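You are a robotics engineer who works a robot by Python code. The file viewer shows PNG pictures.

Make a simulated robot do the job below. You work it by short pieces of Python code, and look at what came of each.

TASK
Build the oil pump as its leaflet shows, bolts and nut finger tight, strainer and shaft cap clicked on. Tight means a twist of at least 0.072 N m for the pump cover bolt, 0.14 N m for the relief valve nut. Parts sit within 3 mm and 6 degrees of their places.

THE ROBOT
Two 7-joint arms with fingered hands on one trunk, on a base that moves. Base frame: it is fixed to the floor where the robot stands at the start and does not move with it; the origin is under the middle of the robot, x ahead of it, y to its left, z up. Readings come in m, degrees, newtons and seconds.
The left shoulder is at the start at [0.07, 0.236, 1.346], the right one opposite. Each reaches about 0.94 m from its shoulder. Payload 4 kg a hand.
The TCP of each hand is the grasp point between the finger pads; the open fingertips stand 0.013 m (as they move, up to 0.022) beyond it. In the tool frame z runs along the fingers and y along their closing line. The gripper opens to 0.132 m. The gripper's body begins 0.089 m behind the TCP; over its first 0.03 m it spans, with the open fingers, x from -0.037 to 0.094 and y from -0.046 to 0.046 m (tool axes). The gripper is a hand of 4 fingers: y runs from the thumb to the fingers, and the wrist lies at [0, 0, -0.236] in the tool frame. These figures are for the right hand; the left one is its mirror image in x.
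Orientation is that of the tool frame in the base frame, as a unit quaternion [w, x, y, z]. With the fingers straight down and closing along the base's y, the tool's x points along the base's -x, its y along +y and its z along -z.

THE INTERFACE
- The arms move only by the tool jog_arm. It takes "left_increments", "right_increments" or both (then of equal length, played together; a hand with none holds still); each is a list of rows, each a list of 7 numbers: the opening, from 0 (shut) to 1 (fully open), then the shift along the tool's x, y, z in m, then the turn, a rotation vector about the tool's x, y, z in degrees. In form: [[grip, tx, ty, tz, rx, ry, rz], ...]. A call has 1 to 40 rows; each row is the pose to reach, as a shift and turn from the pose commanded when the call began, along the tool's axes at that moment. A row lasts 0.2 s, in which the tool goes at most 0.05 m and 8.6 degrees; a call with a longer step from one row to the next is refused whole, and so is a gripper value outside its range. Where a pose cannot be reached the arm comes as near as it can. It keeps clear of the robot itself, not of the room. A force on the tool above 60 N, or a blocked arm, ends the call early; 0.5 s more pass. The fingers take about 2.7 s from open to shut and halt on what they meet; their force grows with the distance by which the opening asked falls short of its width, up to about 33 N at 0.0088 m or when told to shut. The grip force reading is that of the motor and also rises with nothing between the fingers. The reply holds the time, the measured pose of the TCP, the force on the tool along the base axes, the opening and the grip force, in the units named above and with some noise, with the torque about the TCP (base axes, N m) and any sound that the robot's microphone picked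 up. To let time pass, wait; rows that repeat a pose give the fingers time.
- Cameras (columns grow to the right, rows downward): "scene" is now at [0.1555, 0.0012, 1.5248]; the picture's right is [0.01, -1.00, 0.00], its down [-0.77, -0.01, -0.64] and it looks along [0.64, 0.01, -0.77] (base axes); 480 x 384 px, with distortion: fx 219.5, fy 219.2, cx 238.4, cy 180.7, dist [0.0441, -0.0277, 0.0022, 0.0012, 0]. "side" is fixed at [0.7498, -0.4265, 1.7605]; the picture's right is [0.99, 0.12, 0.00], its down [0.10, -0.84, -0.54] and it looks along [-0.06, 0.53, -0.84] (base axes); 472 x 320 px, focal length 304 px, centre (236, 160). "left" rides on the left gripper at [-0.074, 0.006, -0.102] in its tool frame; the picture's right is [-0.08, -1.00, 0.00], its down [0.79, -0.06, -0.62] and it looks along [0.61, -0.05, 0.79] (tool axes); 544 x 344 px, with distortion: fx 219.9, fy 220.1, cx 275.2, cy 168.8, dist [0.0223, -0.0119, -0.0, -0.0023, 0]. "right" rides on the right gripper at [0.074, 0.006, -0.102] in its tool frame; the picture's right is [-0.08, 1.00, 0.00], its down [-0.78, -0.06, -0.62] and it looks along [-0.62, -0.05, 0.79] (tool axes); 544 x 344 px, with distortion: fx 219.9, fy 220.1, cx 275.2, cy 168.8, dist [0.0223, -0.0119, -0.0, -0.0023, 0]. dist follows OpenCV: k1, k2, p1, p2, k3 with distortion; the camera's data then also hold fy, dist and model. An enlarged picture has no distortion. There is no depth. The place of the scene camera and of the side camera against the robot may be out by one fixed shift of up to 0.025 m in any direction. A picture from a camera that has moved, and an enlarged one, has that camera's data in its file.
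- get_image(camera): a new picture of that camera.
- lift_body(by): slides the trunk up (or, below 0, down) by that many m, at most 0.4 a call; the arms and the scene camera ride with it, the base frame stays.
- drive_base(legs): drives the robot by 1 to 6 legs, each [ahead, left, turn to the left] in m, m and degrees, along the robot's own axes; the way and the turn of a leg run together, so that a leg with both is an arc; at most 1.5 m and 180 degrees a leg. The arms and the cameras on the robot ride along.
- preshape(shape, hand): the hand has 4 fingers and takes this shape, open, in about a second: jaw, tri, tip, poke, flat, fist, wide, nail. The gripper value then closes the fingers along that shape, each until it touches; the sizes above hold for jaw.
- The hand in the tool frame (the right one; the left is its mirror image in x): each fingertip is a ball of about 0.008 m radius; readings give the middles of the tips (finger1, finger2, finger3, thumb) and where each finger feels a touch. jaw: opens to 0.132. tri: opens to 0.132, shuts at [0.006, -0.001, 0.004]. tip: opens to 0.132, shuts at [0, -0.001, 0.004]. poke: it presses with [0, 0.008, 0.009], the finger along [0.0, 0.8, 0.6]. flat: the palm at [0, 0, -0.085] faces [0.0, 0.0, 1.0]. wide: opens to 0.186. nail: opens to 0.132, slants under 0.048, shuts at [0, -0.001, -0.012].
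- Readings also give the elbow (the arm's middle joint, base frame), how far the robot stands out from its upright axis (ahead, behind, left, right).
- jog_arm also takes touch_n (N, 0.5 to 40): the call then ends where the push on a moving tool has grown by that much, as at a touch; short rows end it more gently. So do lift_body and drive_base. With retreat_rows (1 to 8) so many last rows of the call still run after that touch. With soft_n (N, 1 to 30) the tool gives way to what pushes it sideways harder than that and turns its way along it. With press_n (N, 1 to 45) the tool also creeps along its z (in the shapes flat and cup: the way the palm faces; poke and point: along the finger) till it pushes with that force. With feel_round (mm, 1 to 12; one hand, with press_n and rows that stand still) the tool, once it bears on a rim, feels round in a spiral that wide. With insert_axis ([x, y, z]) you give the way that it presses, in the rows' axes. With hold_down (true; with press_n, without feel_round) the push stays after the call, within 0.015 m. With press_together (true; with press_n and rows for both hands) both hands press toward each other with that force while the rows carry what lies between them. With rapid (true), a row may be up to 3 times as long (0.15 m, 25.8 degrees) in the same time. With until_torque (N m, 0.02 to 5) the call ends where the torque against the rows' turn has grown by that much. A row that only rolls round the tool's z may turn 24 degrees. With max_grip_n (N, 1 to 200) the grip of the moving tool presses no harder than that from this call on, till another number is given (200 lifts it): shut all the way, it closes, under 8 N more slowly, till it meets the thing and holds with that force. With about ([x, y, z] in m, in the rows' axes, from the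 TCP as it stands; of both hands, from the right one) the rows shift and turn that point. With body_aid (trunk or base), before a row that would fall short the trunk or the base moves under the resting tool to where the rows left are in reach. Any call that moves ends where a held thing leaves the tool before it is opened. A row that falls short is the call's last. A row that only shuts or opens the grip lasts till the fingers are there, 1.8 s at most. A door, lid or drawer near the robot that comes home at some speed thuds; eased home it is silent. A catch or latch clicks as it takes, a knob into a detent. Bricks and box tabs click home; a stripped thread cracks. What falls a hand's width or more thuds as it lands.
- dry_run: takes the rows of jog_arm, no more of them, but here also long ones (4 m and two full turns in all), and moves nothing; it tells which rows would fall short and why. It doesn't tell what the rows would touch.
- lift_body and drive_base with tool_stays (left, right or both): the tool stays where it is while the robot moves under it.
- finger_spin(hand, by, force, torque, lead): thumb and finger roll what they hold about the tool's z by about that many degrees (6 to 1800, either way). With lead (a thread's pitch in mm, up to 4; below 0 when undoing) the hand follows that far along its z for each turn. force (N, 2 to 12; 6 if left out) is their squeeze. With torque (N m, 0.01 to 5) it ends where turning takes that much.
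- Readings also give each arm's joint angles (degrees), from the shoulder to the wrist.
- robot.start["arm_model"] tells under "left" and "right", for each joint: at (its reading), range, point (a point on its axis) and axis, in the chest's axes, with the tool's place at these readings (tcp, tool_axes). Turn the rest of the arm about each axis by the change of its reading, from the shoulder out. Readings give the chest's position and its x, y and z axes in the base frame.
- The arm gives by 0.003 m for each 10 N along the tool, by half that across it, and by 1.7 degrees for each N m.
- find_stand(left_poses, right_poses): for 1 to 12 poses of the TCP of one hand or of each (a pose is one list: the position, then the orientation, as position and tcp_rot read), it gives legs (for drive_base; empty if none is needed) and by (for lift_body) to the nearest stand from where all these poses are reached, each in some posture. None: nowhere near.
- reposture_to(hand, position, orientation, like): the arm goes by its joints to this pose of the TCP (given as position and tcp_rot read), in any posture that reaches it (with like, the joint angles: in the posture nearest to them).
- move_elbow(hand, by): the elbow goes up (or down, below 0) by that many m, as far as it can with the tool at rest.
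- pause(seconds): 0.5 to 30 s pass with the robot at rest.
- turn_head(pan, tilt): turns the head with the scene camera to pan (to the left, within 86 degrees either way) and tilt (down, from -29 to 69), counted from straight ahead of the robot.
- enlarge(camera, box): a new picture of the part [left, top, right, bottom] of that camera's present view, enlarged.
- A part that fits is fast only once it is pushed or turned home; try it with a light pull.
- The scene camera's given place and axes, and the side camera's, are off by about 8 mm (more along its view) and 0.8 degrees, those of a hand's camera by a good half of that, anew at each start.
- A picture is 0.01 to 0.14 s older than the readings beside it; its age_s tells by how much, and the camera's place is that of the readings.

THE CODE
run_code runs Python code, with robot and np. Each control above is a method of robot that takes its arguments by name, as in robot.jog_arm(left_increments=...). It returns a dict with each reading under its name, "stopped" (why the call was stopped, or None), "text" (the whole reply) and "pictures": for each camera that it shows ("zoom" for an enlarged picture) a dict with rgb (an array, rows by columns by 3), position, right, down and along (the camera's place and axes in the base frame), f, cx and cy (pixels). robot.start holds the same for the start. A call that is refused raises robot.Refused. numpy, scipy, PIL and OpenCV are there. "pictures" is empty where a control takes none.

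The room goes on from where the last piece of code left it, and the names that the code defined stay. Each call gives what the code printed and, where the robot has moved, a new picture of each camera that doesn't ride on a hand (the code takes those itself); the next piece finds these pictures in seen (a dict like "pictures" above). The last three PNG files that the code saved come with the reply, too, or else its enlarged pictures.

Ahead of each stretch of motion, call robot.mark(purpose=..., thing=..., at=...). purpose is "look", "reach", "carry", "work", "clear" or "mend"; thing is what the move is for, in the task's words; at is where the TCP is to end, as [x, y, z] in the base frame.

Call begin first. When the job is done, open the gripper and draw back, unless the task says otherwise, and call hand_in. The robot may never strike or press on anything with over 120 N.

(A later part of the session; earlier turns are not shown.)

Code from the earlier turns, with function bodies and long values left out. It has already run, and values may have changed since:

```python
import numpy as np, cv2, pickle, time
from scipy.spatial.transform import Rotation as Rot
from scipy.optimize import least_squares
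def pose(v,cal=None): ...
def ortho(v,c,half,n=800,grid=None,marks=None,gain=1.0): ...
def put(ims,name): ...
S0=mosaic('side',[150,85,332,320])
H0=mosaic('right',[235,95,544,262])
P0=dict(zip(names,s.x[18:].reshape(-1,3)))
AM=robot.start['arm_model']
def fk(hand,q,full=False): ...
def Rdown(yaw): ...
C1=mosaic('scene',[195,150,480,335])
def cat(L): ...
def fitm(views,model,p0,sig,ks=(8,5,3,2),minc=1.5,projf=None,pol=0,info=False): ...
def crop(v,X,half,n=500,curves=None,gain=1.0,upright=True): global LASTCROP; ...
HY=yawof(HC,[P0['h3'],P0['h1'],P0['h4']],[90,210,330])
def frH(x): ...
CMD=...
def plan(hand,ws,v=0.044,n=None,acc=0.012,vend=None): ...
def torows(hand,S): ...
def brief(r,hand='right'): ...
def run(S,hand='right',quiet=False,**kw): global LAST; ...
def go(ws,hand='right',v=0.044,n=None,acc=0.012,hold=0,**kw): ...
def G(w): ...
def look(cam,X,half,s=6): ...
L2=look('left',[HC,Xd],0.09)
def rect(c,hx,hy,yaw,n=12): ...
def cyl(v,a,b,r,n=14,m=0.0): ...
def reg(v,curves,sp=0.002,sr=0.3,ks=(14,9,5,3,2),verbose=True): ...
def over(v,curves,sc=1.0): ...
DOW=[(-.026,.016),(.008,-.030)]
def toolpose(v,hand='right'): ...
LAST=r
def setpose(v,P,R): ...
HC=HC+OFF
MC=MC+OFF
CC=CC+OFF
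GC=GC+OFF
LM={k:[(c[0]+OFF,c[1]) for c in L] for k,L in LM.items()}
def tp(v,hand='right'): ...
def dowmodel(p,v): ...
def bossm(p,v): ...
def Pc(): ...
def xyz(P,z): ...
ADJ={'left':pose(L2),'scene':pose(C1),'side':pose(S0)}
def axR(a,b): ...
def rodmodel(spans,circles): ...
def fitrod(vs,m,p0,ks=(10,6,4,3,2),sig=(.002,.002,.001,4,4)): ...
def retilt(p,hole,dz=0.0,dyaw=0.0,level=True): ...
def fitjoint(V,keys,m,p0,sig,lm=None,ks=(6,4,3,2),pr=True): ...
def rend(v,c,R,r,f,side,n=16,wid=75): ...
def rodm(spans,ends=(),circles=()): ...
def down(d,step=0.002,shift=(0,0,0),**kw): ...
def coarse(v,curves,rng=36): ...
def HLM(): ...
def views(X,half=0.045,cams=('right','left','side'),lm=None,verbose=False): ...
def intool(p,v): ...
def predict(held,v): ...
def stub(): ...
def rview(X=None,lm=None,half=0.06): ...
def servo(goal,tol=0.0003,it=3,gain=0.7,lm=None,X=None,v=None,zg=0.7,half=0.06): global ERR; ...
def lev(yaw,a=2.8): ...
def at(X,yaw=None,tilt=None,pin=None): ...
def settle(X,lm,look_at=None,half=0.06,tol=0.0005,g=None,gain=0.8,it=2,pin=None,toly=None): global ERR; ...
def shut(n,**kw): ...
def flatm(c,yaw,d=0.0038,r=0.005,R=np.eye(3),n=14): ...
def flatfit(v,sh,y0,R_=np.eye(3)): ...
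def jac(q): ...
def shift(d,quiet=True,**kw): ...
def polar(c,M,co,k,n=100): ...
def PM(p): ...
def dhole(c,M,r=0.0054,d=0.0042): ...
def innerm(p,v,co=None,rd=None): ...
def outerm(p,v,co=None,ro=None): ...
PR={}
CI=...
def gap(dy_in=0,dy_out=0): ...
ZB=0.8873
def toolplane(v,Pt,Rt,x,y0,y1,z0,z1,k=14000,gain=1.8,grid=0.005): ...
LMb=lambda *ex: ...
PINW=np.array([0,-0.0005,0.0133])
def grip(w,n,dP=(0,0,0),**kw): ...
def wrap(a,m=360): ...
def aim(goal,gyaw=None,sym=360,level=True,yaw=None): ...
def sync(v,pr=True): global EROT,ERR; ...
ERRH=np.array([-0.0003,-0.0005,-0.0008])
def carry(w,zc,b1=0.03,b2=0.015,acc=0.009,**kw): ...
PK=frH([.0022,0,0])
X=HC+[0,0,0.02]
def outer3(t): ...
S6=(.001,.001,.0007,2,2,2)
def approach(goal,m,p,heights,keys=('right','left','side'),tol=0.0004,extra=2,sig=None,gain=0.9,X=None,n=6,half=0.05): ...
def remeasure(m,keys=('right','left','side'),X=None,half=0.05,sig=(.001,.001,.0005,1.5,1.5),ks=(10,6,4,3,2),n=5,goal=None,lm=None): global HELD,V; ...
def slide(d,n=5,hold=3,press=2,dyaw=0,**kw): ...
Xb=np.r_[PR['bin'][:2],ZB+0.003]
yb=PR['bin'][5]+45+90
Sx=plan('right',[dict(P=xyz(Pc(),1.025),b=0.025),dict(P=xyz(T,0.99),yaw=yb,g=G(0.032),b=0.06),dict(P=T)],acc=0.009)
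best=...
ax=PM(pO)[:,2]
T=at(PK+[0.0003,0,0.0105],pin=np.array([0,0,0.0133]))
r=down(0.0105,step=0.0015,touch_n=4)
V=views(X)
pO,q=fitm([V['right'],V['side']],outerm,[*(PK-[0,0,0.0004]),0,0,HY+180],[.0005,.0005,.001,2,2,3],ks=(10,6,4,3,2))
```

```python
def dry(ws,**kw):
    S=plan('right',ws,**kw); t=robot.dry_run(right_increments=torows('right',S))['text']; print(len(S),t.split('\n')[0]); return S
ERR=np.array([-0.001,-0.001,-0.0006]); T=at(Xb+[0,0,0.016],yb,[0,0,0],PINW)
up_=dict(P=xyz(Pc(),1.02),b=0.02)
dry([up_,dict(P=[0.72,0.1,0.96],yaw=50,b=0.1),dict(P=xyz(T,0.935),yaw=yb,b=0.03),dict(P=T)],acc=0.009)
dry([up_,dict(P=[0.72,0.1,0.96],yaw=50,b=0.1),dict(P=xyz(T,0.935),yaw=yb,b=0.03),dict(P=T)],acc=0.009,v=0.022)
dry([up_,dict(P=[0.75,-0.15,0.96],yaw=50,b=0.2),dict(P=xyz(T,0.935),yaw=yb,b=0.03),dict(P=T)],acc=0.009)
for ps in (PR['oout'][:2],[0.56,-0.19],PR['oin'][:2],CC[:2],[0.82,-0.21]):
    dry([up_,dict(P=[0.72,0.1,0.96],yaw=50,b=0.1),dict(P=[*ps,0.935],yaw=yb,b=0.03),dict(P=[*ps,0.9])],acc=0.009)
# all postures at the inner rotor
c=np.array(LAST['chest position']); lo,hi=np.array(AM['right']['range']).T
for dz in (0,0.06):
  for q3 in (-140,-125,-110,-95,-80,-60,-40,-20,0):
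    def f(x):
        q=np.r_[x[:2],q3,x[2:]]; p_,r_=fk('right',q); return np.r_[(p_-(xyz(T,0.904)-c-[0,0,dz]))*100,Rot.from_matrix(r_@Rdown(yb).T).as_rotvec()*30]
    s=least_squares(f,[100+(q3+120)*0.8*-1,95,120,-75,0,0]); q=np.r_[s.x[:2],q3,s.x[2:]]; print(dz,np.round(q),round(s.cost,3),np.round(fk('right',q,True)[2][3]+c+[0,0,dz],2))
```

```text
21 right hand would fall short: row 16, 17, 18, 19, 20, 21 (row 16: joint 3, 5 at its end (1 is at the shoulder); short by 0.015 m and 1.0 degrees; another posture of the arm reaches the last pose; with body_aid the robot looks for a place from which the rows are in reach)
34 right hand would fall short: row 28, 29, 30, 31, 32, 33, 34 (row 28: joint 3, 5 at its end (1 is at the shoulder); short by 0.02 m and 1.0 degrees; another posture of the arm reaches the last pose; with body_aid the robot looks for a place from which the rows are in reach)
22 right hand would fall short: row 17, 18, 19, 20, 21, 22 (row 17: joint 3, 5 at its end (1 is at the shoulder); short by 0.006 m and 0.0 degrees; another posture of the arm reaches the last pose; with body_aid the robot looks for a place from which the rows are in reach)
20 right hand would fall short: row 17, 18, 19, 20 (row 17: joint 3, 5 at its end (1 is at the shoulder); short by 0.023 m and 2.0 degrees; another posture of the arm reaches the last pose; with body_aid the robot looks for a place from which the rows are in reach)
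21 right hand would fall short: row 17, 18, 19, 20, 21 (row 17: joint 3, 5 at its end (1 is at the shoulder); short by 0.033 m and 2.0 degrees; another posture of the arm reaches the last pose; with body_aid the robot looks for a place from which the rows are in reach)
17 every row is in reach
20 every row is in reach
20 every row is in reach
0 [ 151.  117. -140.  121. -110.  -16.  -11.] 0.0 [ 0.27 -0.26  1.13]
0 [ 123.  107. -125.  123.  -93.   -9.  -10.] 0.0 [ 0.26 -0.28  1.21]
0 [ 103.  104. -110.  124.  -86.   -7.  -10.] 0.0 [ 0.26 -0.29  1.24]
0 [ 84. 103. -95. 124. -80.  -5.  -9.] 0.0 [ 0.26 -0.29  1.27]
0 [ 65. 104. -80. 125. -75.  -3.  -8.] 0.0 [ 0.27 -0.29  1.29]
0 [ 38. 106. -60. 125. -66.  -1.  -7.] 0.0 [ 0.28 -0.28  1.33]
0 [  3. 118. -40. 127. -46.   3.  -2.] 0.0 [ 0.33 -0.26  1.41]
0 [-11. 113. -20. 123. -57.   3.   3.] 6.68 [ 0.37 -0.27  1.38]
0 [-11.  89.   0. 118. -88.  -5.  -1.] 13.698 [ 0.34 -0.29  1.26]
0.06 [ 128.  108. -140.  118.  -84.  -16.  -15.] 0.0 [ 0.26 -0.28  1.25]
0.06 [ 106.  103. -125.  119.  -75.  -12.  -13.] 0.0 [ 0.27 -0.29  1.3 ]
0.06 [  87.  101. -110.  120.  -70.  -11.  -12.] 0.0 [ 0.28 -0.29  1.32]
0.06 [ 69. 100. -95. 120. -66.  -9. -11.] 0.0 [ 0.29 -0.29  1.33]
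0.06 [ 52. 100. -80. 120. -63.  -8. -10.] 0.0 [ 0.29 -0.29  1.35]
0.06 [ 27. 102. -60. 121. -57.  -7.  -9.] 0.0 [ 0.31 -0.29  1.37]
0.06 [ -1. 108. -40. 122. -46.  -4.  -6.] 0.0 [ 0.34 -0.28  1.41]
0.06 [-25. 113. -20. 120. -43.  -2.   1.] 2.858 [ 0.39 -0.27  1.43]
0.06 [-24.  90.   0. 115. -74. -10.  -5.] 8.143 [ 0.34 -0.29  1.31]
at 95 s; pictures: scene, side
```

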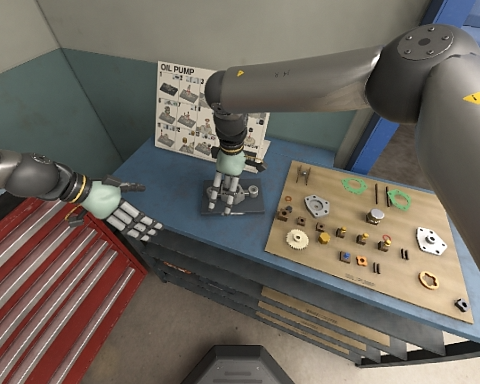

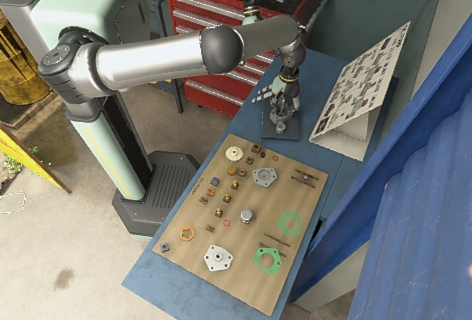

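```python
robot.mark(purpose='clear',thing='black outer rotor',at=list(xyz(Pc(),1.0)))
r=go(dict(P=xyz(Pc(),0.975),g=G(0.032)),quiet=True)
robot.mark(purpose='reach',thing='black inner rotor',at=list(xyz(T,0.904)))
r=robot.lift_body(by=0.06,tool_stays='left'); LAST=r; CMD['right']['P'][2]+=0.06; brief(r); brief(r,'left'); print(r['chest position'])
V=views(HC+[0,0,0.03],0.06,cams=('right',)); sync(V['right'])
vl=look('left',HC+[0,0,0.02],0.09); coarse(vl,HLM()); reg(vl,HLM()+LM['mid']+LM['gA'],0.002,0.3,(9,6,4,3,2))
vc=look('scene',HC,0.09); reg(vc,HLM(),0.002,0.1)
put([over(vl,HLM()+LM['mid']+LM['gA']),over(vc,HLM())],'a.png')
ERR=np.array([-0.001,-0.001,-0.0006])+0; T=at(Xb+[0,0,0.016],yb,[0,0,0],PINW)
Sx=dry([dict(P=[0.72,0.1,1.0],yaw=50,b=0.1),dict(P=xyz(T,0.95),yaw=yb,b=0.03),dict(P=T)],acc=0.009)
```

```text
t97.7 right pos [0.8313 0.305  1.0347] d [-2.6 -0.2 -0.3] yaw 69.8 tilt [0.1 0.1] F [-0.4, 0.2, -0.7] T [-0.04, 0.0, 0.02] w 0.0317 gf 0.2 q [ 109    0 -118   72  -68   26    4]  
t97.7 left pos [0.7262 0.5266 0.9748] d [-2.8  0.6 -0.2] yaw 116.8 tilt [-29.4 -14.6] F [-0.5, 0.0, 0.3] T [0.02, 0.0, -0.02] w 0.1317 gf 0.0 q [  97   75 -116  120  -39    4  -20]  
[0.2502, 0.2909, 1.3244]
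reg right [ 0.47 -1.2  -1.06] [-0.06 -0.    0.01] [(0.52, 0.34)] 342 sd [0.32 0.29 0.16] [0.07 0.08 0.03]
tool [0.8333 0.3047 1.0332] ERR [-0.6  -0.45 -1.77] [0.07 0.18 0.19]
reg left [-1.47  2.56 -1.1 ] [-0.12  0.11  0.03] [(0.4, 0.52)] 744 sd [0.53 0.74 0.32] [0.02 0.08 0.03]
reg scene [-0.18 -0.44  1.06] [ 0.   -0.02 -0.02] [(0.51, 0.24)] 342 sd [0.8  0.7  0.94] [0.06 0.06 0.06]
20 every row is in reach
at 98 s; pictures: scene, side, a.png
```

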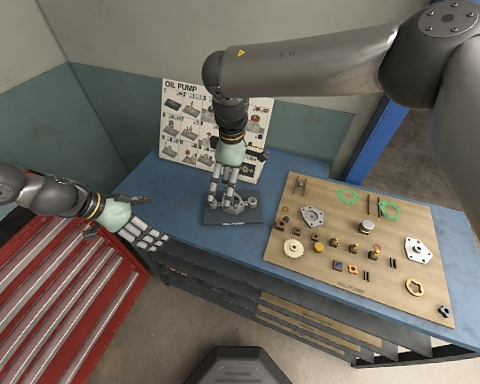

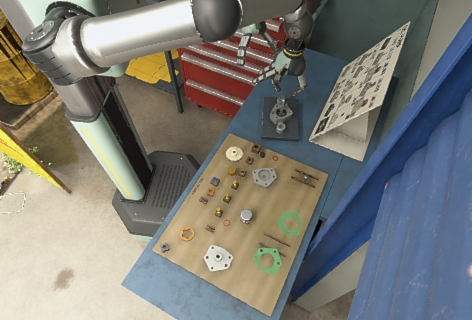

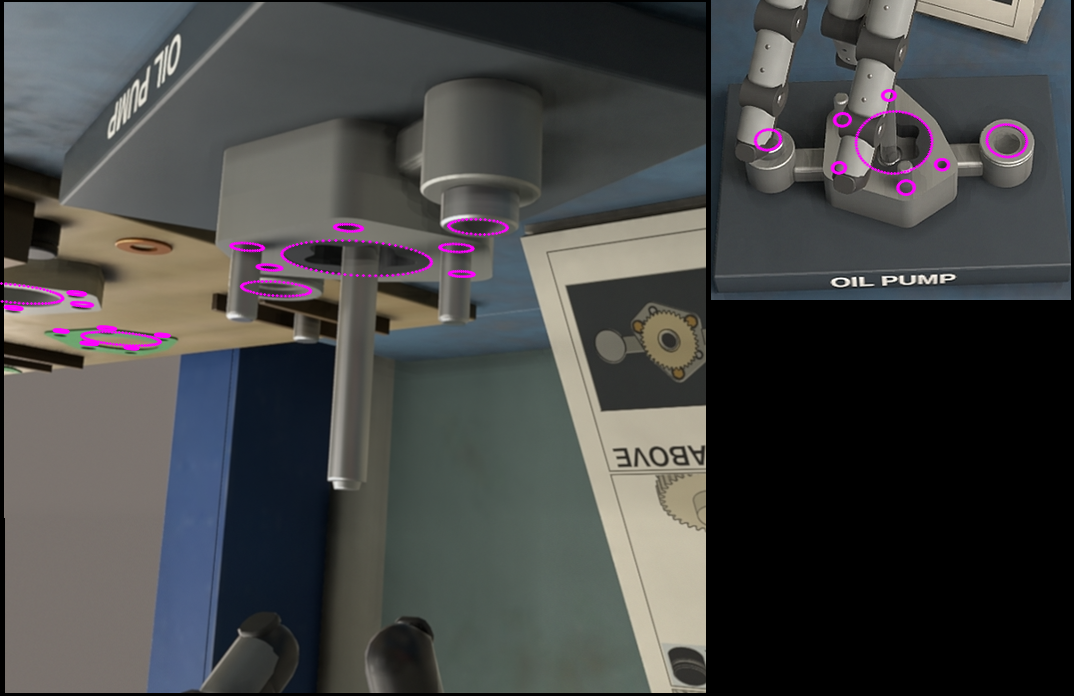

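```python
def towerc(v): return [cyl(v,frH([-.066,0,-0.022]),frH([-.066,0,-0.006]),.014,20),cyl(v,frH([-.066,0,0.0]),frH([-.066,0,0.004]),.009,6)]
# fixture plate
def platem(p,v): return rect(frH([p[0],p[1],p[2]]),p[3],p[4],HY,20)
pp,q=fitm([S0,C1,H0,L2],platem,[-0.002,0,-0.026,.088,.061],[.002,.002,.001,.003,.003],ks=(14,9,6,4,3,2)); print(pp,q)
vl=look('left',[HC+[0,0,0.02],MC],0.09); setpose(vl,*ADJ['left'])
far=LM['mid']+LM['gA']
best=None
for trial in range(2):
    if trial: vl['adj']=np.zeros(6)
    coarse(vl,HLM(),20); q=reg(vl,HLM()+far+towerc(vl),0.003,0.4,(7,6,5,4,3,2))
    if best is None or q[0][0]>best[0]: best=(q[0][0],vl['adj'].copy())
vl['adj']=best[1]; print((pose(vl)[0]-ADJ['left'][0])*1000)
put(over(vl,HLM()+far+towerc(vl)+[platem(pp,0)]),'a.png')
vs_=look('side',HC+[0,0,.03],0.06); vr=V['right']
mSh=rodm([(0.004,0.056,.005)],[],[(0.062,.0033,'all')])
pSh=fitrod([vr,vl,vs_],mSh,[*HC,0,0],ks=(8,5,3,2),sig=(.001,.001,.0005,2,2)); SHT=pSh[:3]+axR(*pSh[3:5])[:,2]*0.062; print('shaft top',(SHT-HC)*1000)
pO,q=fitm([vr,vs_],outerm,[*(PK-[0,0,0.0004]),0,0,HY+180],[.0005,.0005,.0005,0,0,3],ks=(6,4,3,2)); print((pO[:3]-PK)*1000,wrap(pO[5]-HY-180,72),q)
put([ortho(vr,SHT-[0,0,.0025],0.008,450,0.002),crop(vr,HC+[0,0,.02],0.045,450,[outerm(pO,0),mSh(pSh,vr)],1.3),crop(vl,SHT,0.012,450,[mSh(pSh,vl)])],'b.png')
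```

```text
[ 0.0004  0.0006 -0.0266  0.095   0.064 ] [(0.62, 0.16), (0.68, 0.23), (0.47, 0.14), (0.45, 0.3)]
reg left [-2.22  1.02 -2.58] [-0.03 -0.55  0.06] [(0.41, 0.54)] 898 sd [0.43 0.43 0.21] [0.01 0.05 0.03]
reg left [-2.24  1.04 -2.59] [-0.03 -0.57  0.05] [(0.4, 0.54)] 898 sd [0.43 0.43 0.22] [0.01 0.05 0.03]
[-0.9291  0.2135 -2.4759]
rod [0.8321 0.3069 0.9253] tilt [-0.21  0.45] [(0.6, 0.17), (0.44, 0.44), (0.53, 0.39)] sd [0.05 0.11 0.08] [0.13 0.08]
shaft top [ 0.0473 -0.1897 62.2854]
[ 0.0167  0.0235 -0.3167] -1.4034014583139651 [(0.33, 0.15), (0.74, 0.32)]
at 98 s; pictures: a.png, b.png
```

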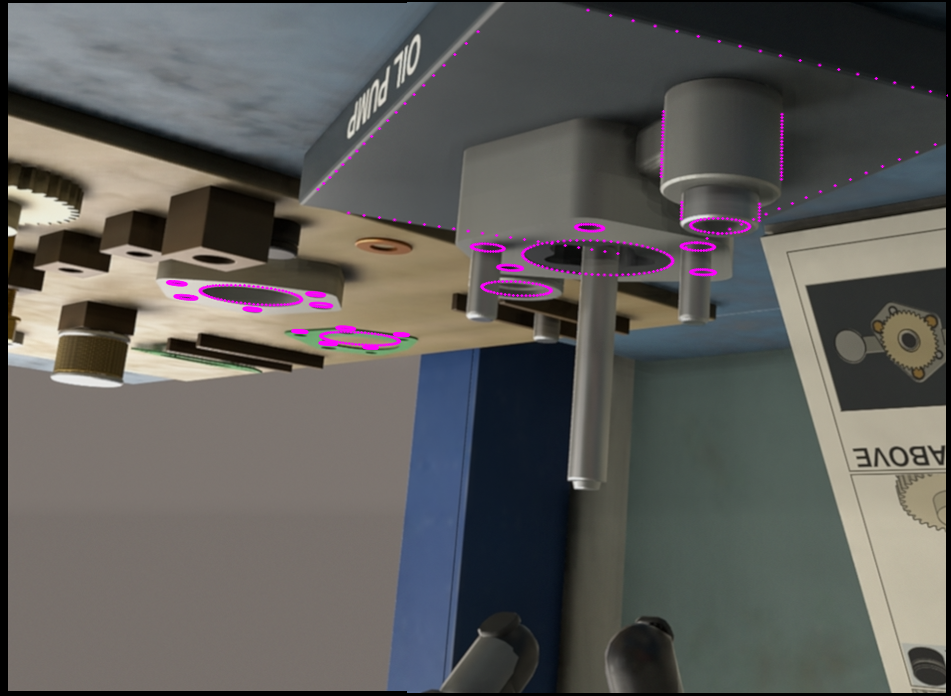

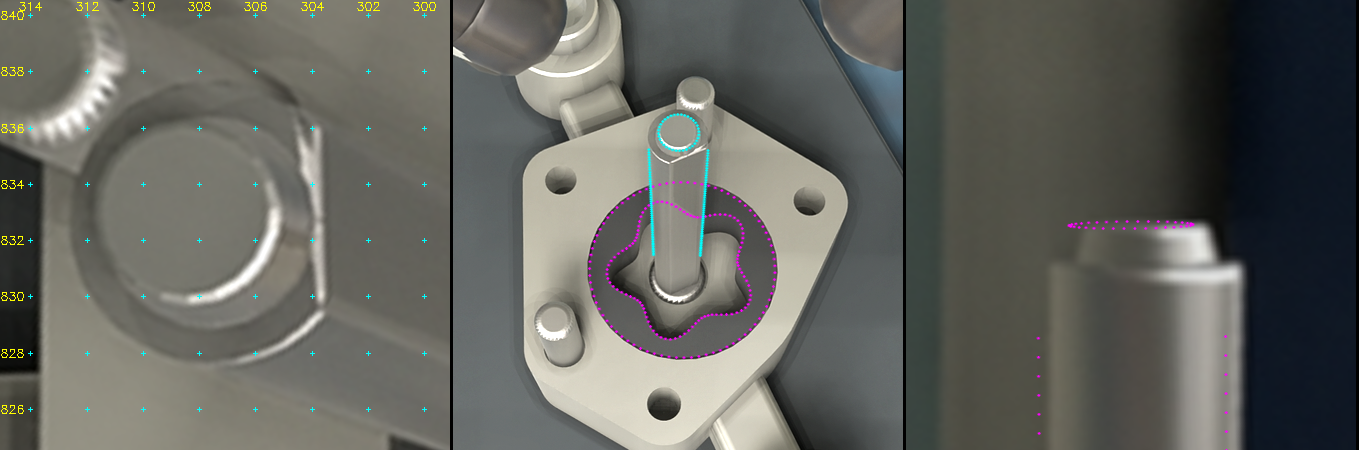

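```python
vc=look('scene',HC+[0,0,.02],0.1); reg(vc,HLM(),0.002,0.1); ADJ['scene']=pose(vc)
mDw=rodm([(0.002,0.017,.004)],[(0.020,.004,.0013,1)])
DW=[fitrod([vr,vs_,vc],mDw,[*frH([*d,0]),0,0],ks=(5,3,2),sig=(.0004,.0004,.0005,1,1)) for d in DOW]
pSh=fitrod([vr,vs_,vc],mSh,[*HC,0,0],ks=(5,3,2),sig=(.0005,.0005,.0005,1,1)); SHT=pSh[:3]+axR(*pSh[3:5])[:,2]*0.062; print((SHT-HC)*1000)
def upr(v): return [mDw(d,v) for d in DW]+[rodm([(0.004,0.056,.005)])(pSh,v)]+towerc(v)
hs=[c for i,c in enumerate(LM['house']) if i not in (3,4)]
for trial in range(2):
    q=reg(vl,upr(vl)+hs+[platem(pp,0)],0.003,0.5,(8,6,4,3,2))
q=reg(vl,upr(vl)+hs+[platem(pp,0)]+far,0.001,0.1,(3,2,2))
put([crop(vl,HC+[0,0,0.018],0.055,700,upr(vl)+hs),crop(vl,(MC+GC)/2,0.09,700,far)],'a.png')
```

```text
reg scene [-0.15 -0.23  0.97] [ 0.   -0.02 -0.01] [(0.54, 0.25)] 342 sd [0.79 0.7  0.93] [0.06 0.06 0.06]
rod [0.8475 0.3338 0.925 ] tilt [0.13 0.14] [(0.59, 0.28), (0.83, 0.14), (0.57, 0.18)] sd [0.13 0.16 0.2 ] [0.53 0.49]
rod [0.8028 0.2983 0.9251] tilt [-0.4   0.15] [(0.72, 0.09), (0.65, 0.19), (0.67, 0.32)] sd [0.07 0.16 0.19] [0.5  0.29]
rod [0.8325 0.3077 0.9249] tilt [0.16 0.14] [(0.56, 0.17), (0.58, 0.29), (0.16, 1.19)] sd [0.09 0.18 0.26] [0.21 0.11]
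[ 0.1451  0.2486 61.8941]
reg left [-1.57  0.21  0.36] [0.14 0.26 0.23] [(0.59, 0.36)] 505 sd [0.45 0.28 0.48] [0.06 0.07 0.07]
reg left [-1.32  0.66  1.21] [0.22 0.38 0.17] [(0.57, 0.36)] 505 sd [0.43 0.28 0.42] [0.05 0.07 0.07]
reg left [-0.9   1.12  1.3 ] [0.19 0.44 0.08] [(0.65, 0.28)] 1009 sd [0.18 0.2  0.13] [0.01 0.03 0.02]
at 98 s; pictures: a.png
```

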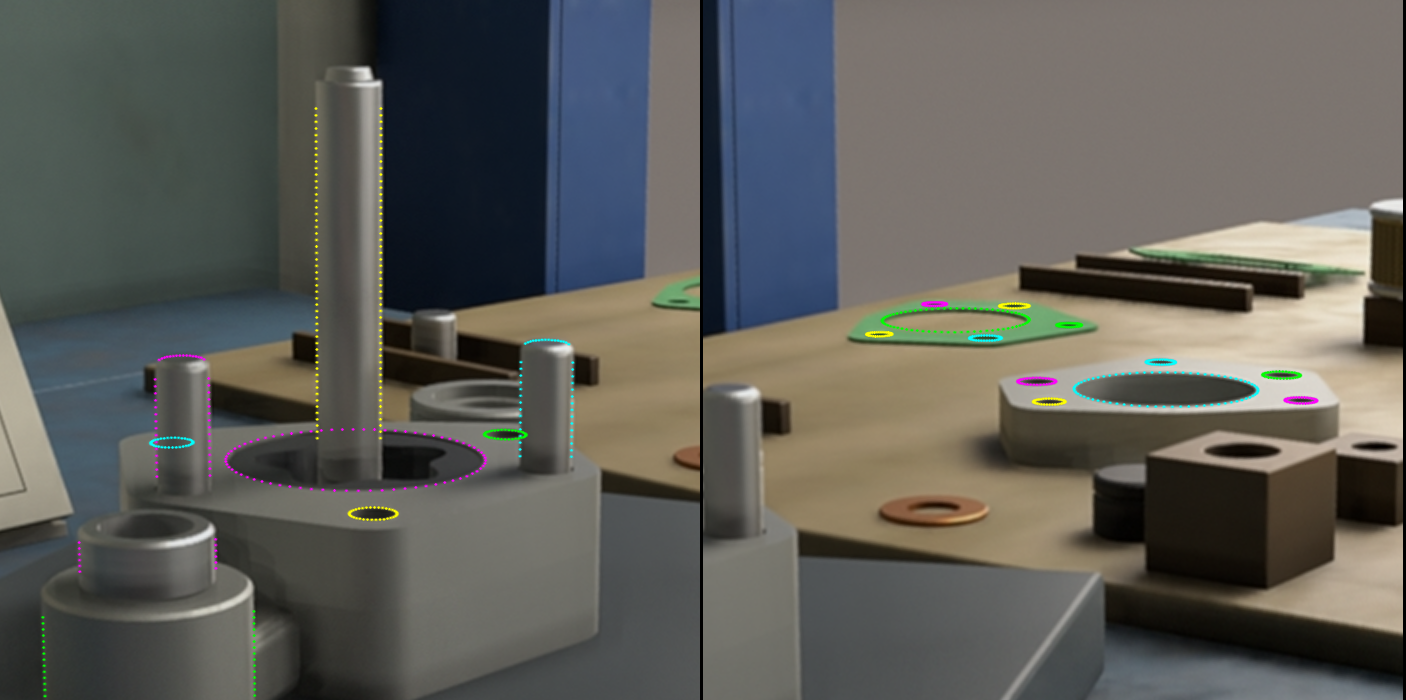

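```python
ADJ['left']=pose(vl); LREF=vl
LM.pop('bout')
STATIC=[platem(pp,0)]+LM['boss']
TOPLM=[c for i,c in enumerate(LM['house'])]
def HLM(): return TOPLM+LM['boss']
def views(X,half=0.045,cams=('right','left','side'),lm=None,verbose=False):
    out={}
    for c in cams:
        v=look(c,[X,HC] if lm is None else X,half+(0.025 if c=='right' else 0.02)); out[c]=v
        if c=='right':
            coarse(v,lm or HLM()); v['q']=reg(v,lm or HLM(),0.001,0.12,(7,5,3,2),verbose=True); continue
        setpose(v,*ADJ[c])
        if c=='side' or lm is not None: continue
        if c=='left': reg(v,towerc(v)+STATIC+TOPLM,0.0004,0.02,(3,2,2),verbose=verbose)
        else: reg(v,STATIC+TOPLM,0.001,0.05,(5,3,2),verbose=verbose)
    return out
r=run(Sx)
lmb=LM['bin']+LM['oout']+LM['cover']
v=rview([Xb,P0['oout']],lmb,0.04); print(v['q']); sync(v)
v=settle(Xb,lmb,[Xb,P0['oout']],0.04,pin=PINW,g=G(0.028),it=1,tol=0.0007,toly=0.001)
put([crop(v,Xb+[0,0,0.005],0.04,500,LM['bin'],gain=1.1)],'a.png')
```

```text
t102.7 right pos [ 0.5294 -0.2131  0.923 ] d [-0.6 -2.4  2.8] yaw 29.5 tilt [-0.3  0.1] F [1.3, 0.1, -0.2] T [-0.02, -0.01, -0.01] w 0.0317 gf 0.1 q [  86  102 -105  122  -74  -10  -11]  
   | right joints allow a turn about the tool's z of: [180.0, -160.0]
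[(0.78, 0.2)]
tool [ 0.528  -0.2113  0.9209] ERR [-1.96 -0.6   0.72] [-0.1   0.12  0.27]
 ERR [-2.58 -0.22 -0.59] [(0.8, 0.19)]
 left over (tool) mm [-0.48 -0.8  -1.31]
at 104 s; pictures: scene, side, a.png
```

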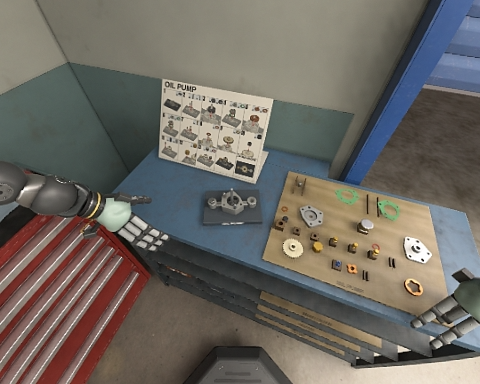

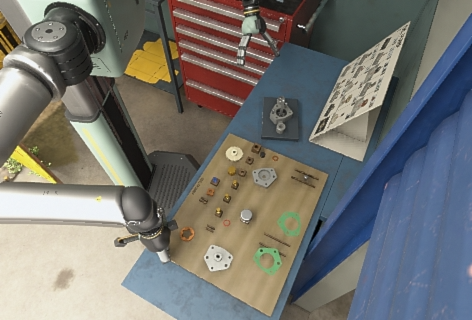

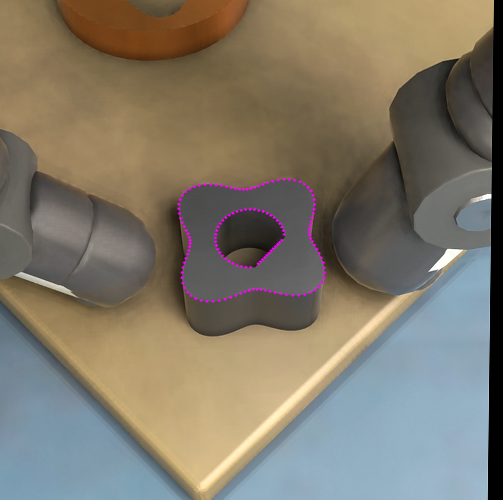

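```python
d=at(Xb+[0,0,0.0003],pin=PINW)-Pc()
r=grip(0.012,10,d*[0.7,0.7,1])
v=rview([Xb,P0['oout']],LM['oout']+LM['cover'],0.04); print(v['q']); sync(v)
p,q=fitm([v],innerm,PR['bin'],[.001,.001,.0005,2,2,3],ks=(12,8,5,3,2)); print(p,q); HELD=intool(p,v); print(HELD[0]*1000)
put(crop(v,Xb+[0,0,0.005],0.03,500,[innerm(p,0)],gain=1.1),'a.png')
```

```text
t105.9 right pos [ 0.53   -0.2124  0.904 ] d [-1.3 -1.  -0.5] yaw 29.5 tilt [-0.3  0.1] F [-0.1, 0.0, 0.6] T [0.0, -0.02, -0.03] w 0.0177 gf 9.5 q [  84  101 -107  121  -70  -11  -12]  
   | right_touch: [-, [0.0004, 0.0095, 0.0051], -, [-0.0002, -0.0104, 0.0037]]
   | right joints allow a turn about the tool's z of: [180.0, -160.0]
[[ 23.1  89.4  -2.6]
 [ -0.4  14.9   3.8]
 [-23.2  92.2  -4.9]
 [ -0.1 -17.3   2.8]]
[(0.76, 0.12)]
tool [ 0.529  -0.2118  0.9037] ERR [-2.3  -0.41 -0.76] [-0.12  0.16  0.35]
[   0.5295   -0.2125    0.8993    0.7704   -0.002  -105.6787] [(0.62, 0.45)]
[-0.0518 -0.8924  4.4406]
at 106 s; pictures: scene, side, a.png
```

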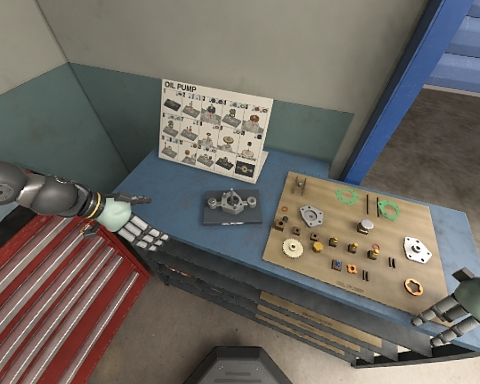

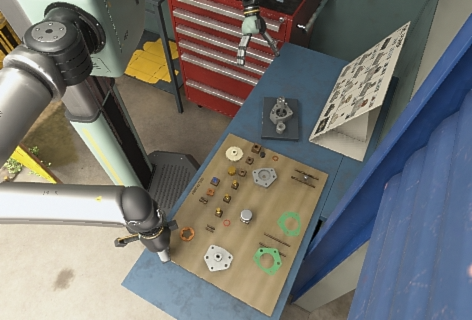

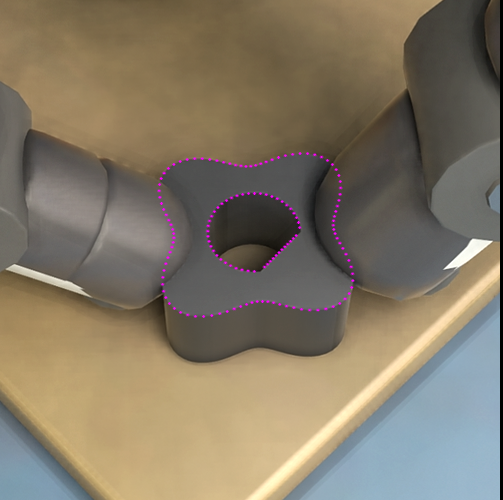

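```python
LM.pop('bin')
TOPLM=[c for i,c in enumerate(LM['house']) if i<3]+[outerm(pO,0)]
ERR=ERRH.copy()
goal=np.r_[HC[:2],0.925+0.062+0.0116]
w=aim(goal+[0,0,0.007],-89.0,level=False); print(w)
robot.mark(purpose='carry',thing='black inner rotor',at=list(xyz(w['P'],0.939)))
S=dry([dict(P=xyz(Pc(),0.96),b=0.03),dict(P=[0.76,0.19,1.025],yaw=w['yaw'],b=0.08),dict(w,P=xyz(w['P'],1.025),b=0.012),dict(P=w['P'])],acc=0.008)
r=run(S)
def inner3(t):
    def m(p,v):
        M=PM(p); P,_=pose(v); B,T=polar(p[:3]-M[:,2]*t,M,CI,4); N=np.cross(T,M[:,2]); w=P-B; w-=np.outer(w@M[:,2],M[:,2]); w/=np.linalg.norm(w,axis=1,keepdims=True)
        a=np.degrees(np.arctan2((P-p[:3])@M[:,1],(P-p[:3])@M[:,0])); key=id(v)
        if key not in cache: cache[key]=np.where((N*w).sum(1)>0.4)[0]
        k=cache[key]; return cat([innerm(p,v),(B[k],T[k])])
    cache={}
    return m
X=np.r_[HC[:2],0.99]
p=remeasure(inner3(0.0116),('right','left','side','scene'),X=X,sig=S6,n=6,goal=goal,half=0.035)
put([crop(v,X+[0,0,.005],0.025,400,[inner3(0.0116)(p,v)],1.4) for v in V.values()],'a.png')
```

```text
{'P': array([0.8321, 0.3084, 1.0108]), 'yaw': np.float64(46.044539018397174), 'tilt': array([ 0.,  0., -0.])}
21 every row is in reach
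t111.5 right pos [0.8277 0.3077 1.0093] d [-4.4 -0.7 -1.5] yaw 46.2 tilt [-0.1  0.2] F [0.8, -0.1, 0.3] T [0.0, -0.02, 0.02] w 0.0168 gf 10.1 q [ 103    0 -113   70  -72   20   25]  
   | right_touch: [-, [-0.0003, 0.0091, 0.0057], -, [0.0004, -0.0107, 0.005]]
   | right joints allow a turn about the tool's z of: [150.0, -220.0]
off [-2.06 -0.31  4.38] ang [  1.61   1.29 -89.39] | slip [-0.1  0.1 -0.2] [ 0.8  0.9 -0.2] ERR [-2.4 -0.8 -3.1] [(0.5, 0.31), (0.36, 0.23), (0.64, 0.35), (0.63, 0.18)] w 0.0168
at 112 s; pictures: scene, side, a.png
```

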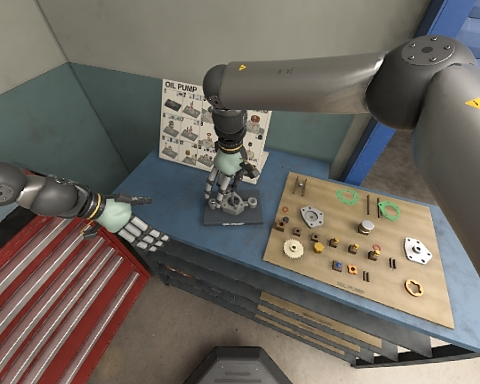

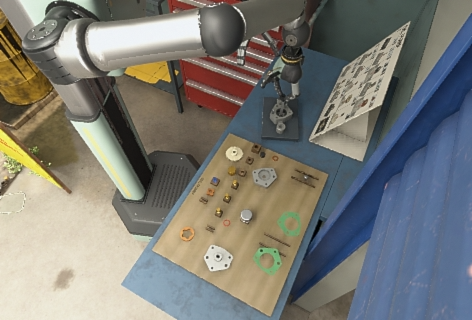

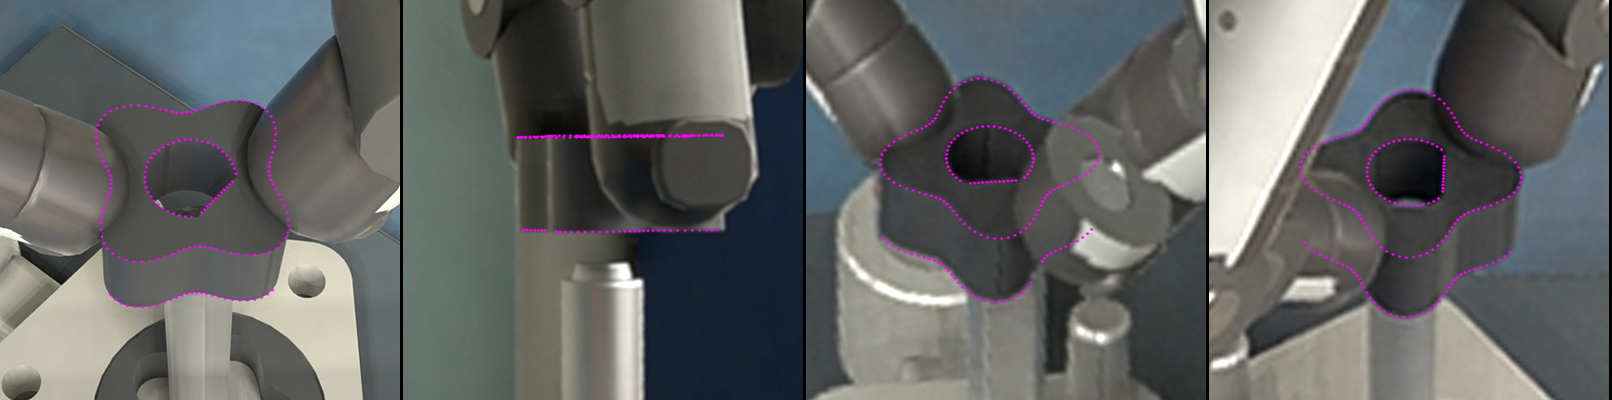

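```python
lib = r'''
def fine(w,n=None):
    d=np.linalg.norm(w['P']-CMD['right']['P'])+np.linalg.norm(w.get('tilt',CMD['right']['tilt'])-CMD['right']['tilt'])*0.002+abs(w.get('yaw',CMD['right']['yaw'])-CMD['right']['yaw'])*0.0005
    n=n or int(np.clip(np.ceil(2*np.sqrt(d/0.0007)),2,9))
    return go(w,n=n,acc=0.0005,v=0.01,quiet=True)
def step(goal,h,p,m,keys,X,gain=0.8,gyaw=None,sym=360,level=False,n=6,half=0.035,ref=None):
    """one centring step: origin to goal+h; ref: offset (in the thing's axes) of the point that is to be centred"""
    e=np.asarray(goal)+[0,0,h]-p[:3]
    if level or gyaw is not None: w=aim(p[:3]+e*[gain,gain,1],gyaw,sym,level)
    else:
        if ref is not None: e[:2]-=(PM(np.r_[p,0][:6])@ref)[:2]
        w=dict(P=Pc()+e*[gain,gain,1])
    d=w['P']-Pc(); fine(w); print('cmd',np.round(d*1000,2),end=' -> ')
    return remeasure(m() if getattr(m,'fresh',0) else m,keys,X=X,half=half,sig=(.0005,.0005,.0005,1,1,1)[:n],ks=(6,4,3,2),n=n,goal=goal)
'''
open('lib17.py','w').write(lib); exec(lib)
mI=lambda: inner3(0.0116); mI.fresh=1
K=('right','left','side','scene')
goal=np.r_[HC[:2]+[0.0001,0.0],0.925+0.062+0.0116]
p=step(goal,0.003,p,mI,K,X,gain=0.9,gyaw=-89.0,level=True)
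p=step(goal,0.001,p,mI,K,X)
put([crop(v,X+[0,0,.002],0.02,400,[mI()(p,v)],1.4) for v in V.values()],'a.png')
```

```text
cmd [ 1.83  0.41 -1.42] -> off [0.36 0.37 4.41] ang [  0.52   0.24 -88.64] | slip [-0.1  0.1  0.2] [0.2 0.2 0.1] ERR [-1.9 -0.5 -1.6] [(0.5, 0.35), (0.32, 0.33), (0.64, 0.15), (0.66, 0.18)] w 0.0168
cmd [-0.29 -0.3  -3.41] -> off [1.28 0.73 1.84] ang [  0.53   0.36 -88.57] | slip [-0.1 -0.   0.3] [0.  0.1 0.1] ERR [-0.6  0.2 -0.8] [(0.46, 0.3), (0.3, 0.33), (0.56, 0.15), (0.65, 0.12)] w 0.0168
at 114 s; pictures: scene, side, a.png
```

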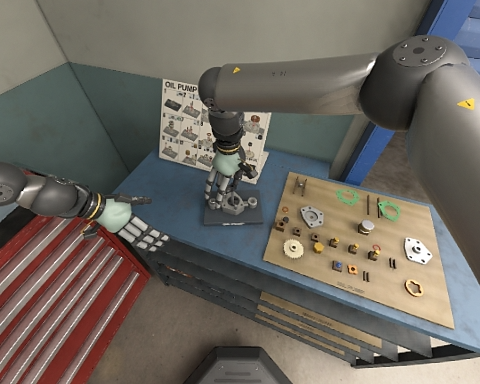

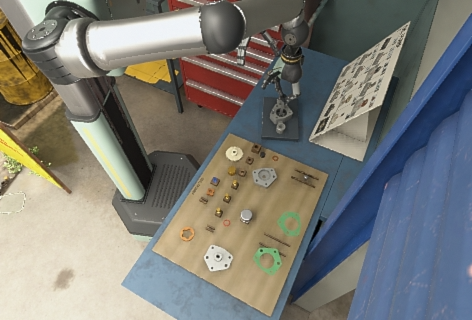

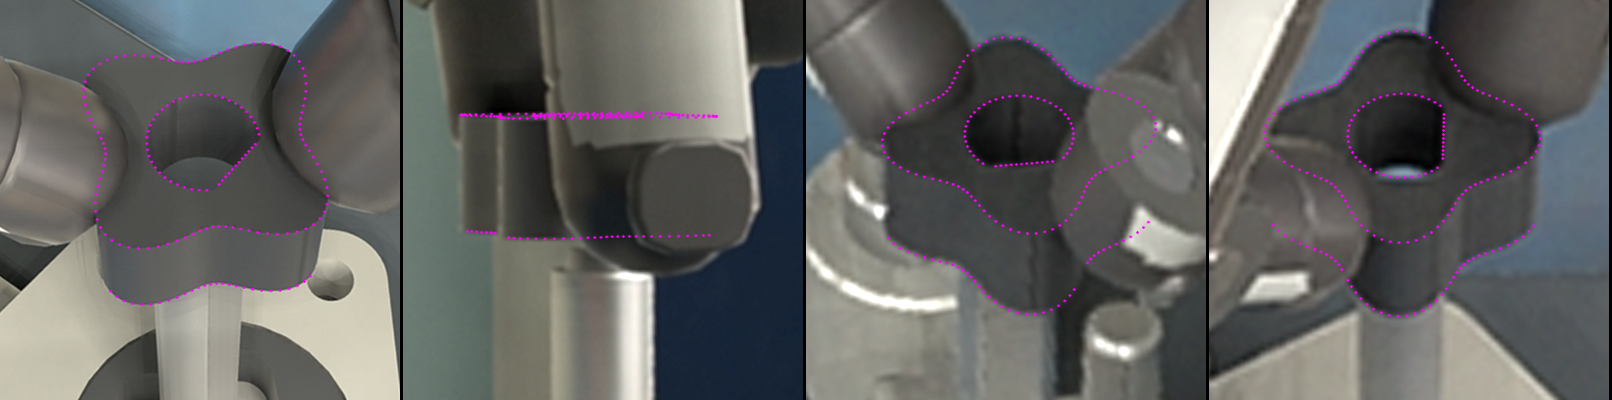

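```python
p=step(goal,0.0006,p,mI,K,X,gain=0.9)
if np.linalg.norm((p[:3]-goal)[:2])<0.0009: p=step(goal,-0.0012,p,mI,K,X,gain=0.8)
put([crop(v,X+[0,0,.0],0.02,400,[mI()(p,v)],1.4) for v in V.values()],'a.png')
```

```text
cmd [-1.16 -0.65 -1.24] -> off [-1.24 -0.42 -0.91] ang [ -1.44  -1.64 -88.18] | slip [-0.7  0.7 -0.4] [-2.  -2.   0.4] ERR [-1.3 -1.1 -1.8] [(0.45, 0.34), (0.25, 0.36), (0.59, 0.15), (0.62, 0.15)] w 0.0148
at 116 s; pictures: scene, side, a.png
```

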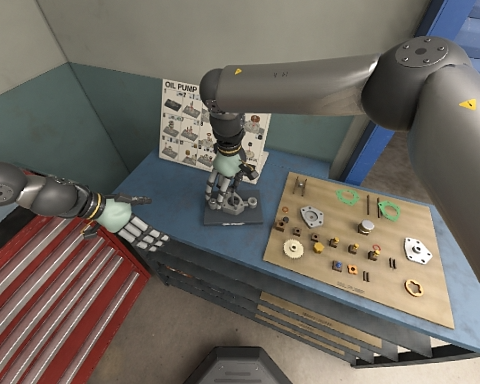

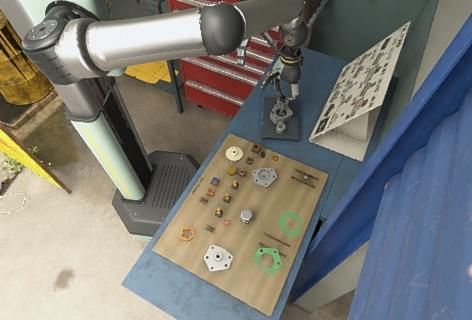

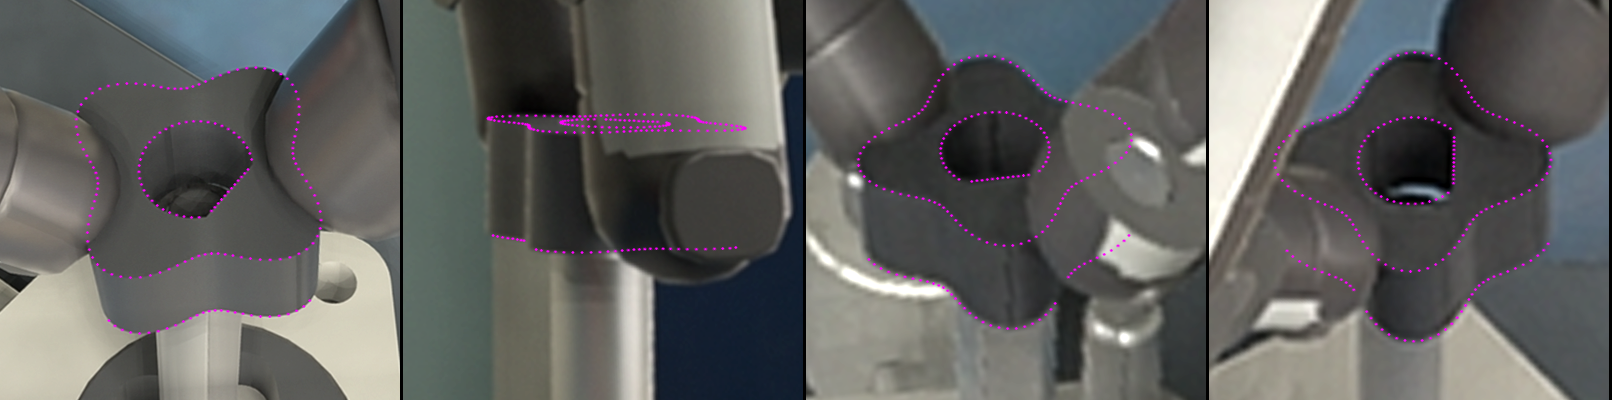

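```python
def bott(p,t): return p[:3]-PM(np.r_[p,0][:6])[:,2]*t
ref=np.array([0,0,-0.0116])
p=step(goal,-0.0015,p,mI,K,X,gain=0.7,ref=ref); e=(bott(p,0.0116)-goal)[:2]; print('mouth',e*1000)
if np.linalg.norm(e)>0.0006:
    p=step(goal,(p[2]-goal[2])-0.0002,p,mI,K,X,gain=0.6,ref=ref); e=(bott(p,0.0116)-goal)[:2]; print('mouth',e*1000)
r=down(0.006,step=0.001,touch_n=2)
p=remeasure(mI(),K,X=X,half=0.035,sig=S6,n=6,goal=goal); print('mouth',(bott(p,0.0116)-goal)[:2]*1000)
put([crop(v,X+[0,0,.0],0.02,400,[mI()(p,v)],1.4) for v in V.values()],'a.png')
```

```text
cmd [ 0.64  0.5  -0.59] -> off [-1.18 -0.39 -0.64] ang [ -1.83  -2.16 -88.41] | slip [-0.  -0.1  0.2] [-0.3 -0.5 -0.2] ERR [-1.9 -1.5 -1. ] [(0.46, 0.29), (0.23, 0.21), (0.57, 0.21), (0.62, 0.14)] w 0.0149
mouth [-0.748  -0.7566]
cmd [ 0.45  0.45 -0.2 ] -> off [ 0.27  1.03 -1.62] ang [ -2.01  -1.95 -88.42] | slip [-0.  -0.   0.4] [-0.2  0.2 -0.1] ERR [-0.8 -0.6 -1.9] [(0.47, 0.35), (0.22, 0.26), (0.62, 0.11), (0.6, 0.1)] w 0.0149
mouth [0.6647 0.6237]
t118.6 right pos [0.83   0.3077 0.999 ] d [-3.6 -1.1  1. ] yaw 46.6 tilt [-1.5 -1. ] F [0.6, -0.2, -0.5] T [-0.01, 0.0, -0.02] w 0.015 gf 9.7 q [ 103   -1 -116   70  -70   19   26]  
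   | right_touch: [-, [-0.0004, 0.0094, 0.0054], -, [-0.0005, -0.009, 0.0052]]
   | right joints allow a turn about the tool's z of: [150.0, -220.0]
off [-0.36  0.84 -6.29] ang [ -1.92  -2.12 -88.49] | slip [ 0.1  0.1 -0. ] [ 0.  -0.2 -0. ] ERR [-1.5 -0.7 -0.5] [(0.45, 0.27), (0.12, 0.64), (0.53, 0.15), (0.64, 0.11)] w 0.015
mouth [0.0678 0.4473]
at 119 s; pictures: scene, side, a.png
```

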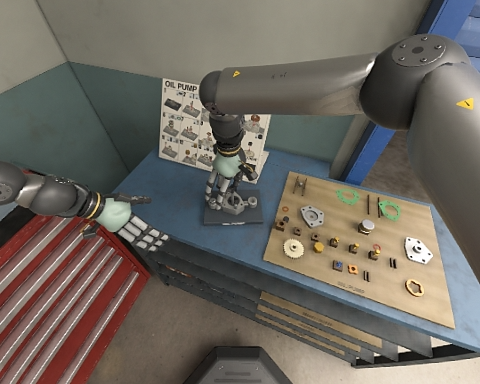

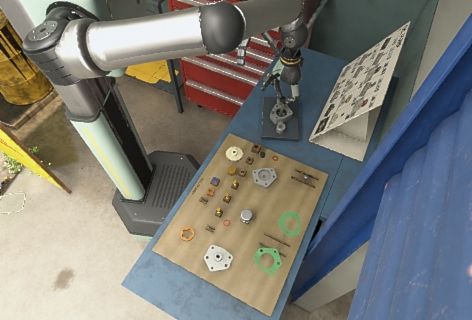

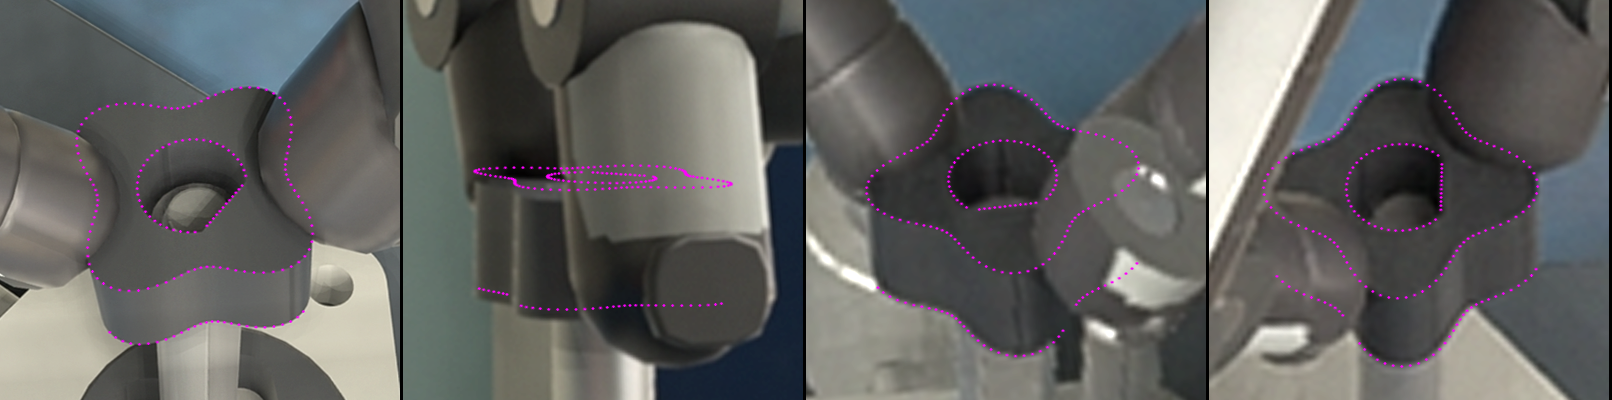

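```python
goal=np.r_[HC[:2],0.9246+0.0116]
w1=aim(np.r_[HC[:2],p[2]-0.010],-89.0); w2=dict(P=w1['P']-[0,0,(p[2]-0.010)-(goal[2]+0.003)])
S=plan('right',[dict(w1,b=0.003),w2],v=0.005,acc=0.002); r=run(S,touch_n=4)
if r['stopped']: CMD['right']['P'][2]=r['right_position'][2]
X=HC+[0,0,0.012]
V=views(X,0.035,cams=K,verbose=True)
p=remeasure(mI(),K,X=X,half=0.035,sig=S6,n=6,goal=goal)
pO2,q=fitm([V['right'],V['side']],outerm,pO,[.0005,.0005,0,0,0,3],ks=(6,4,3,2)); print((pO2[:3]-PK)*1000,wrap(pO2[5]-HY-180,72),q)
put([crop(v,X-[0,0,.005],0.03,400,[mI()(p,v)],1.5) for v in V.values()],'a.png')
```

```text
t121.9 right pos [0.8314 0.3071 0.9451] d [-2.7 -0.7  0.2] yaw 45.9 tilt [0.1 0.9] F [-0.7, 2.4, 0.4] T [0.05, 0.05, 0.02] w 0.0141 gf 10.2 q [  97   -2 -118   66  -67   18   24]  
   | right_touch: [-, [0.0004, 0.0089, 0.0112], -, [0.0001, -0.0076, 0.0032]]
   | right joints allow a turn about the tool's z of: [160.0, -220.0]
reg right [ 1.22 -0.02 -1.32] [-0.01  0.    0.  ] [(0.23, 0.48)] 361 sd [0.18 0.17 0.16] [0.07 0.07 0.04]
reg left [ 0.13 -0.39  1.73] [0.16 0.5  0.08] [(0.27, 0.44)] 466 sd [0.14 0.22 0.11] [0.01 0.01 0.01]
reg scene [ 0.49 -0.46  0.84] [ 0.03 -0.   -0.02] [(0.42, 0.35)] 344 sd [0.47 0.36 0.57] [0.03 0.03 0.03]
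off [-0.45  0.03  2.34] ang [  1.7   -0.17 -89.18] | slip [-0.3 -0.8  0. ] [ 2.1 -0.   0. ] ERR [-1.8 -0.4 -0.7] [(0.19, 0.38), (0.04, 1.22), (0.19, 0.66), (0.25, 0.72)] w 0.0141
[ 0.1176 -0.445  -0.3167] -2.258192363563552 [(0.39, 0.28), (0.51, 0.39)]
at 122 s; pictures: scene, side, a.png
```

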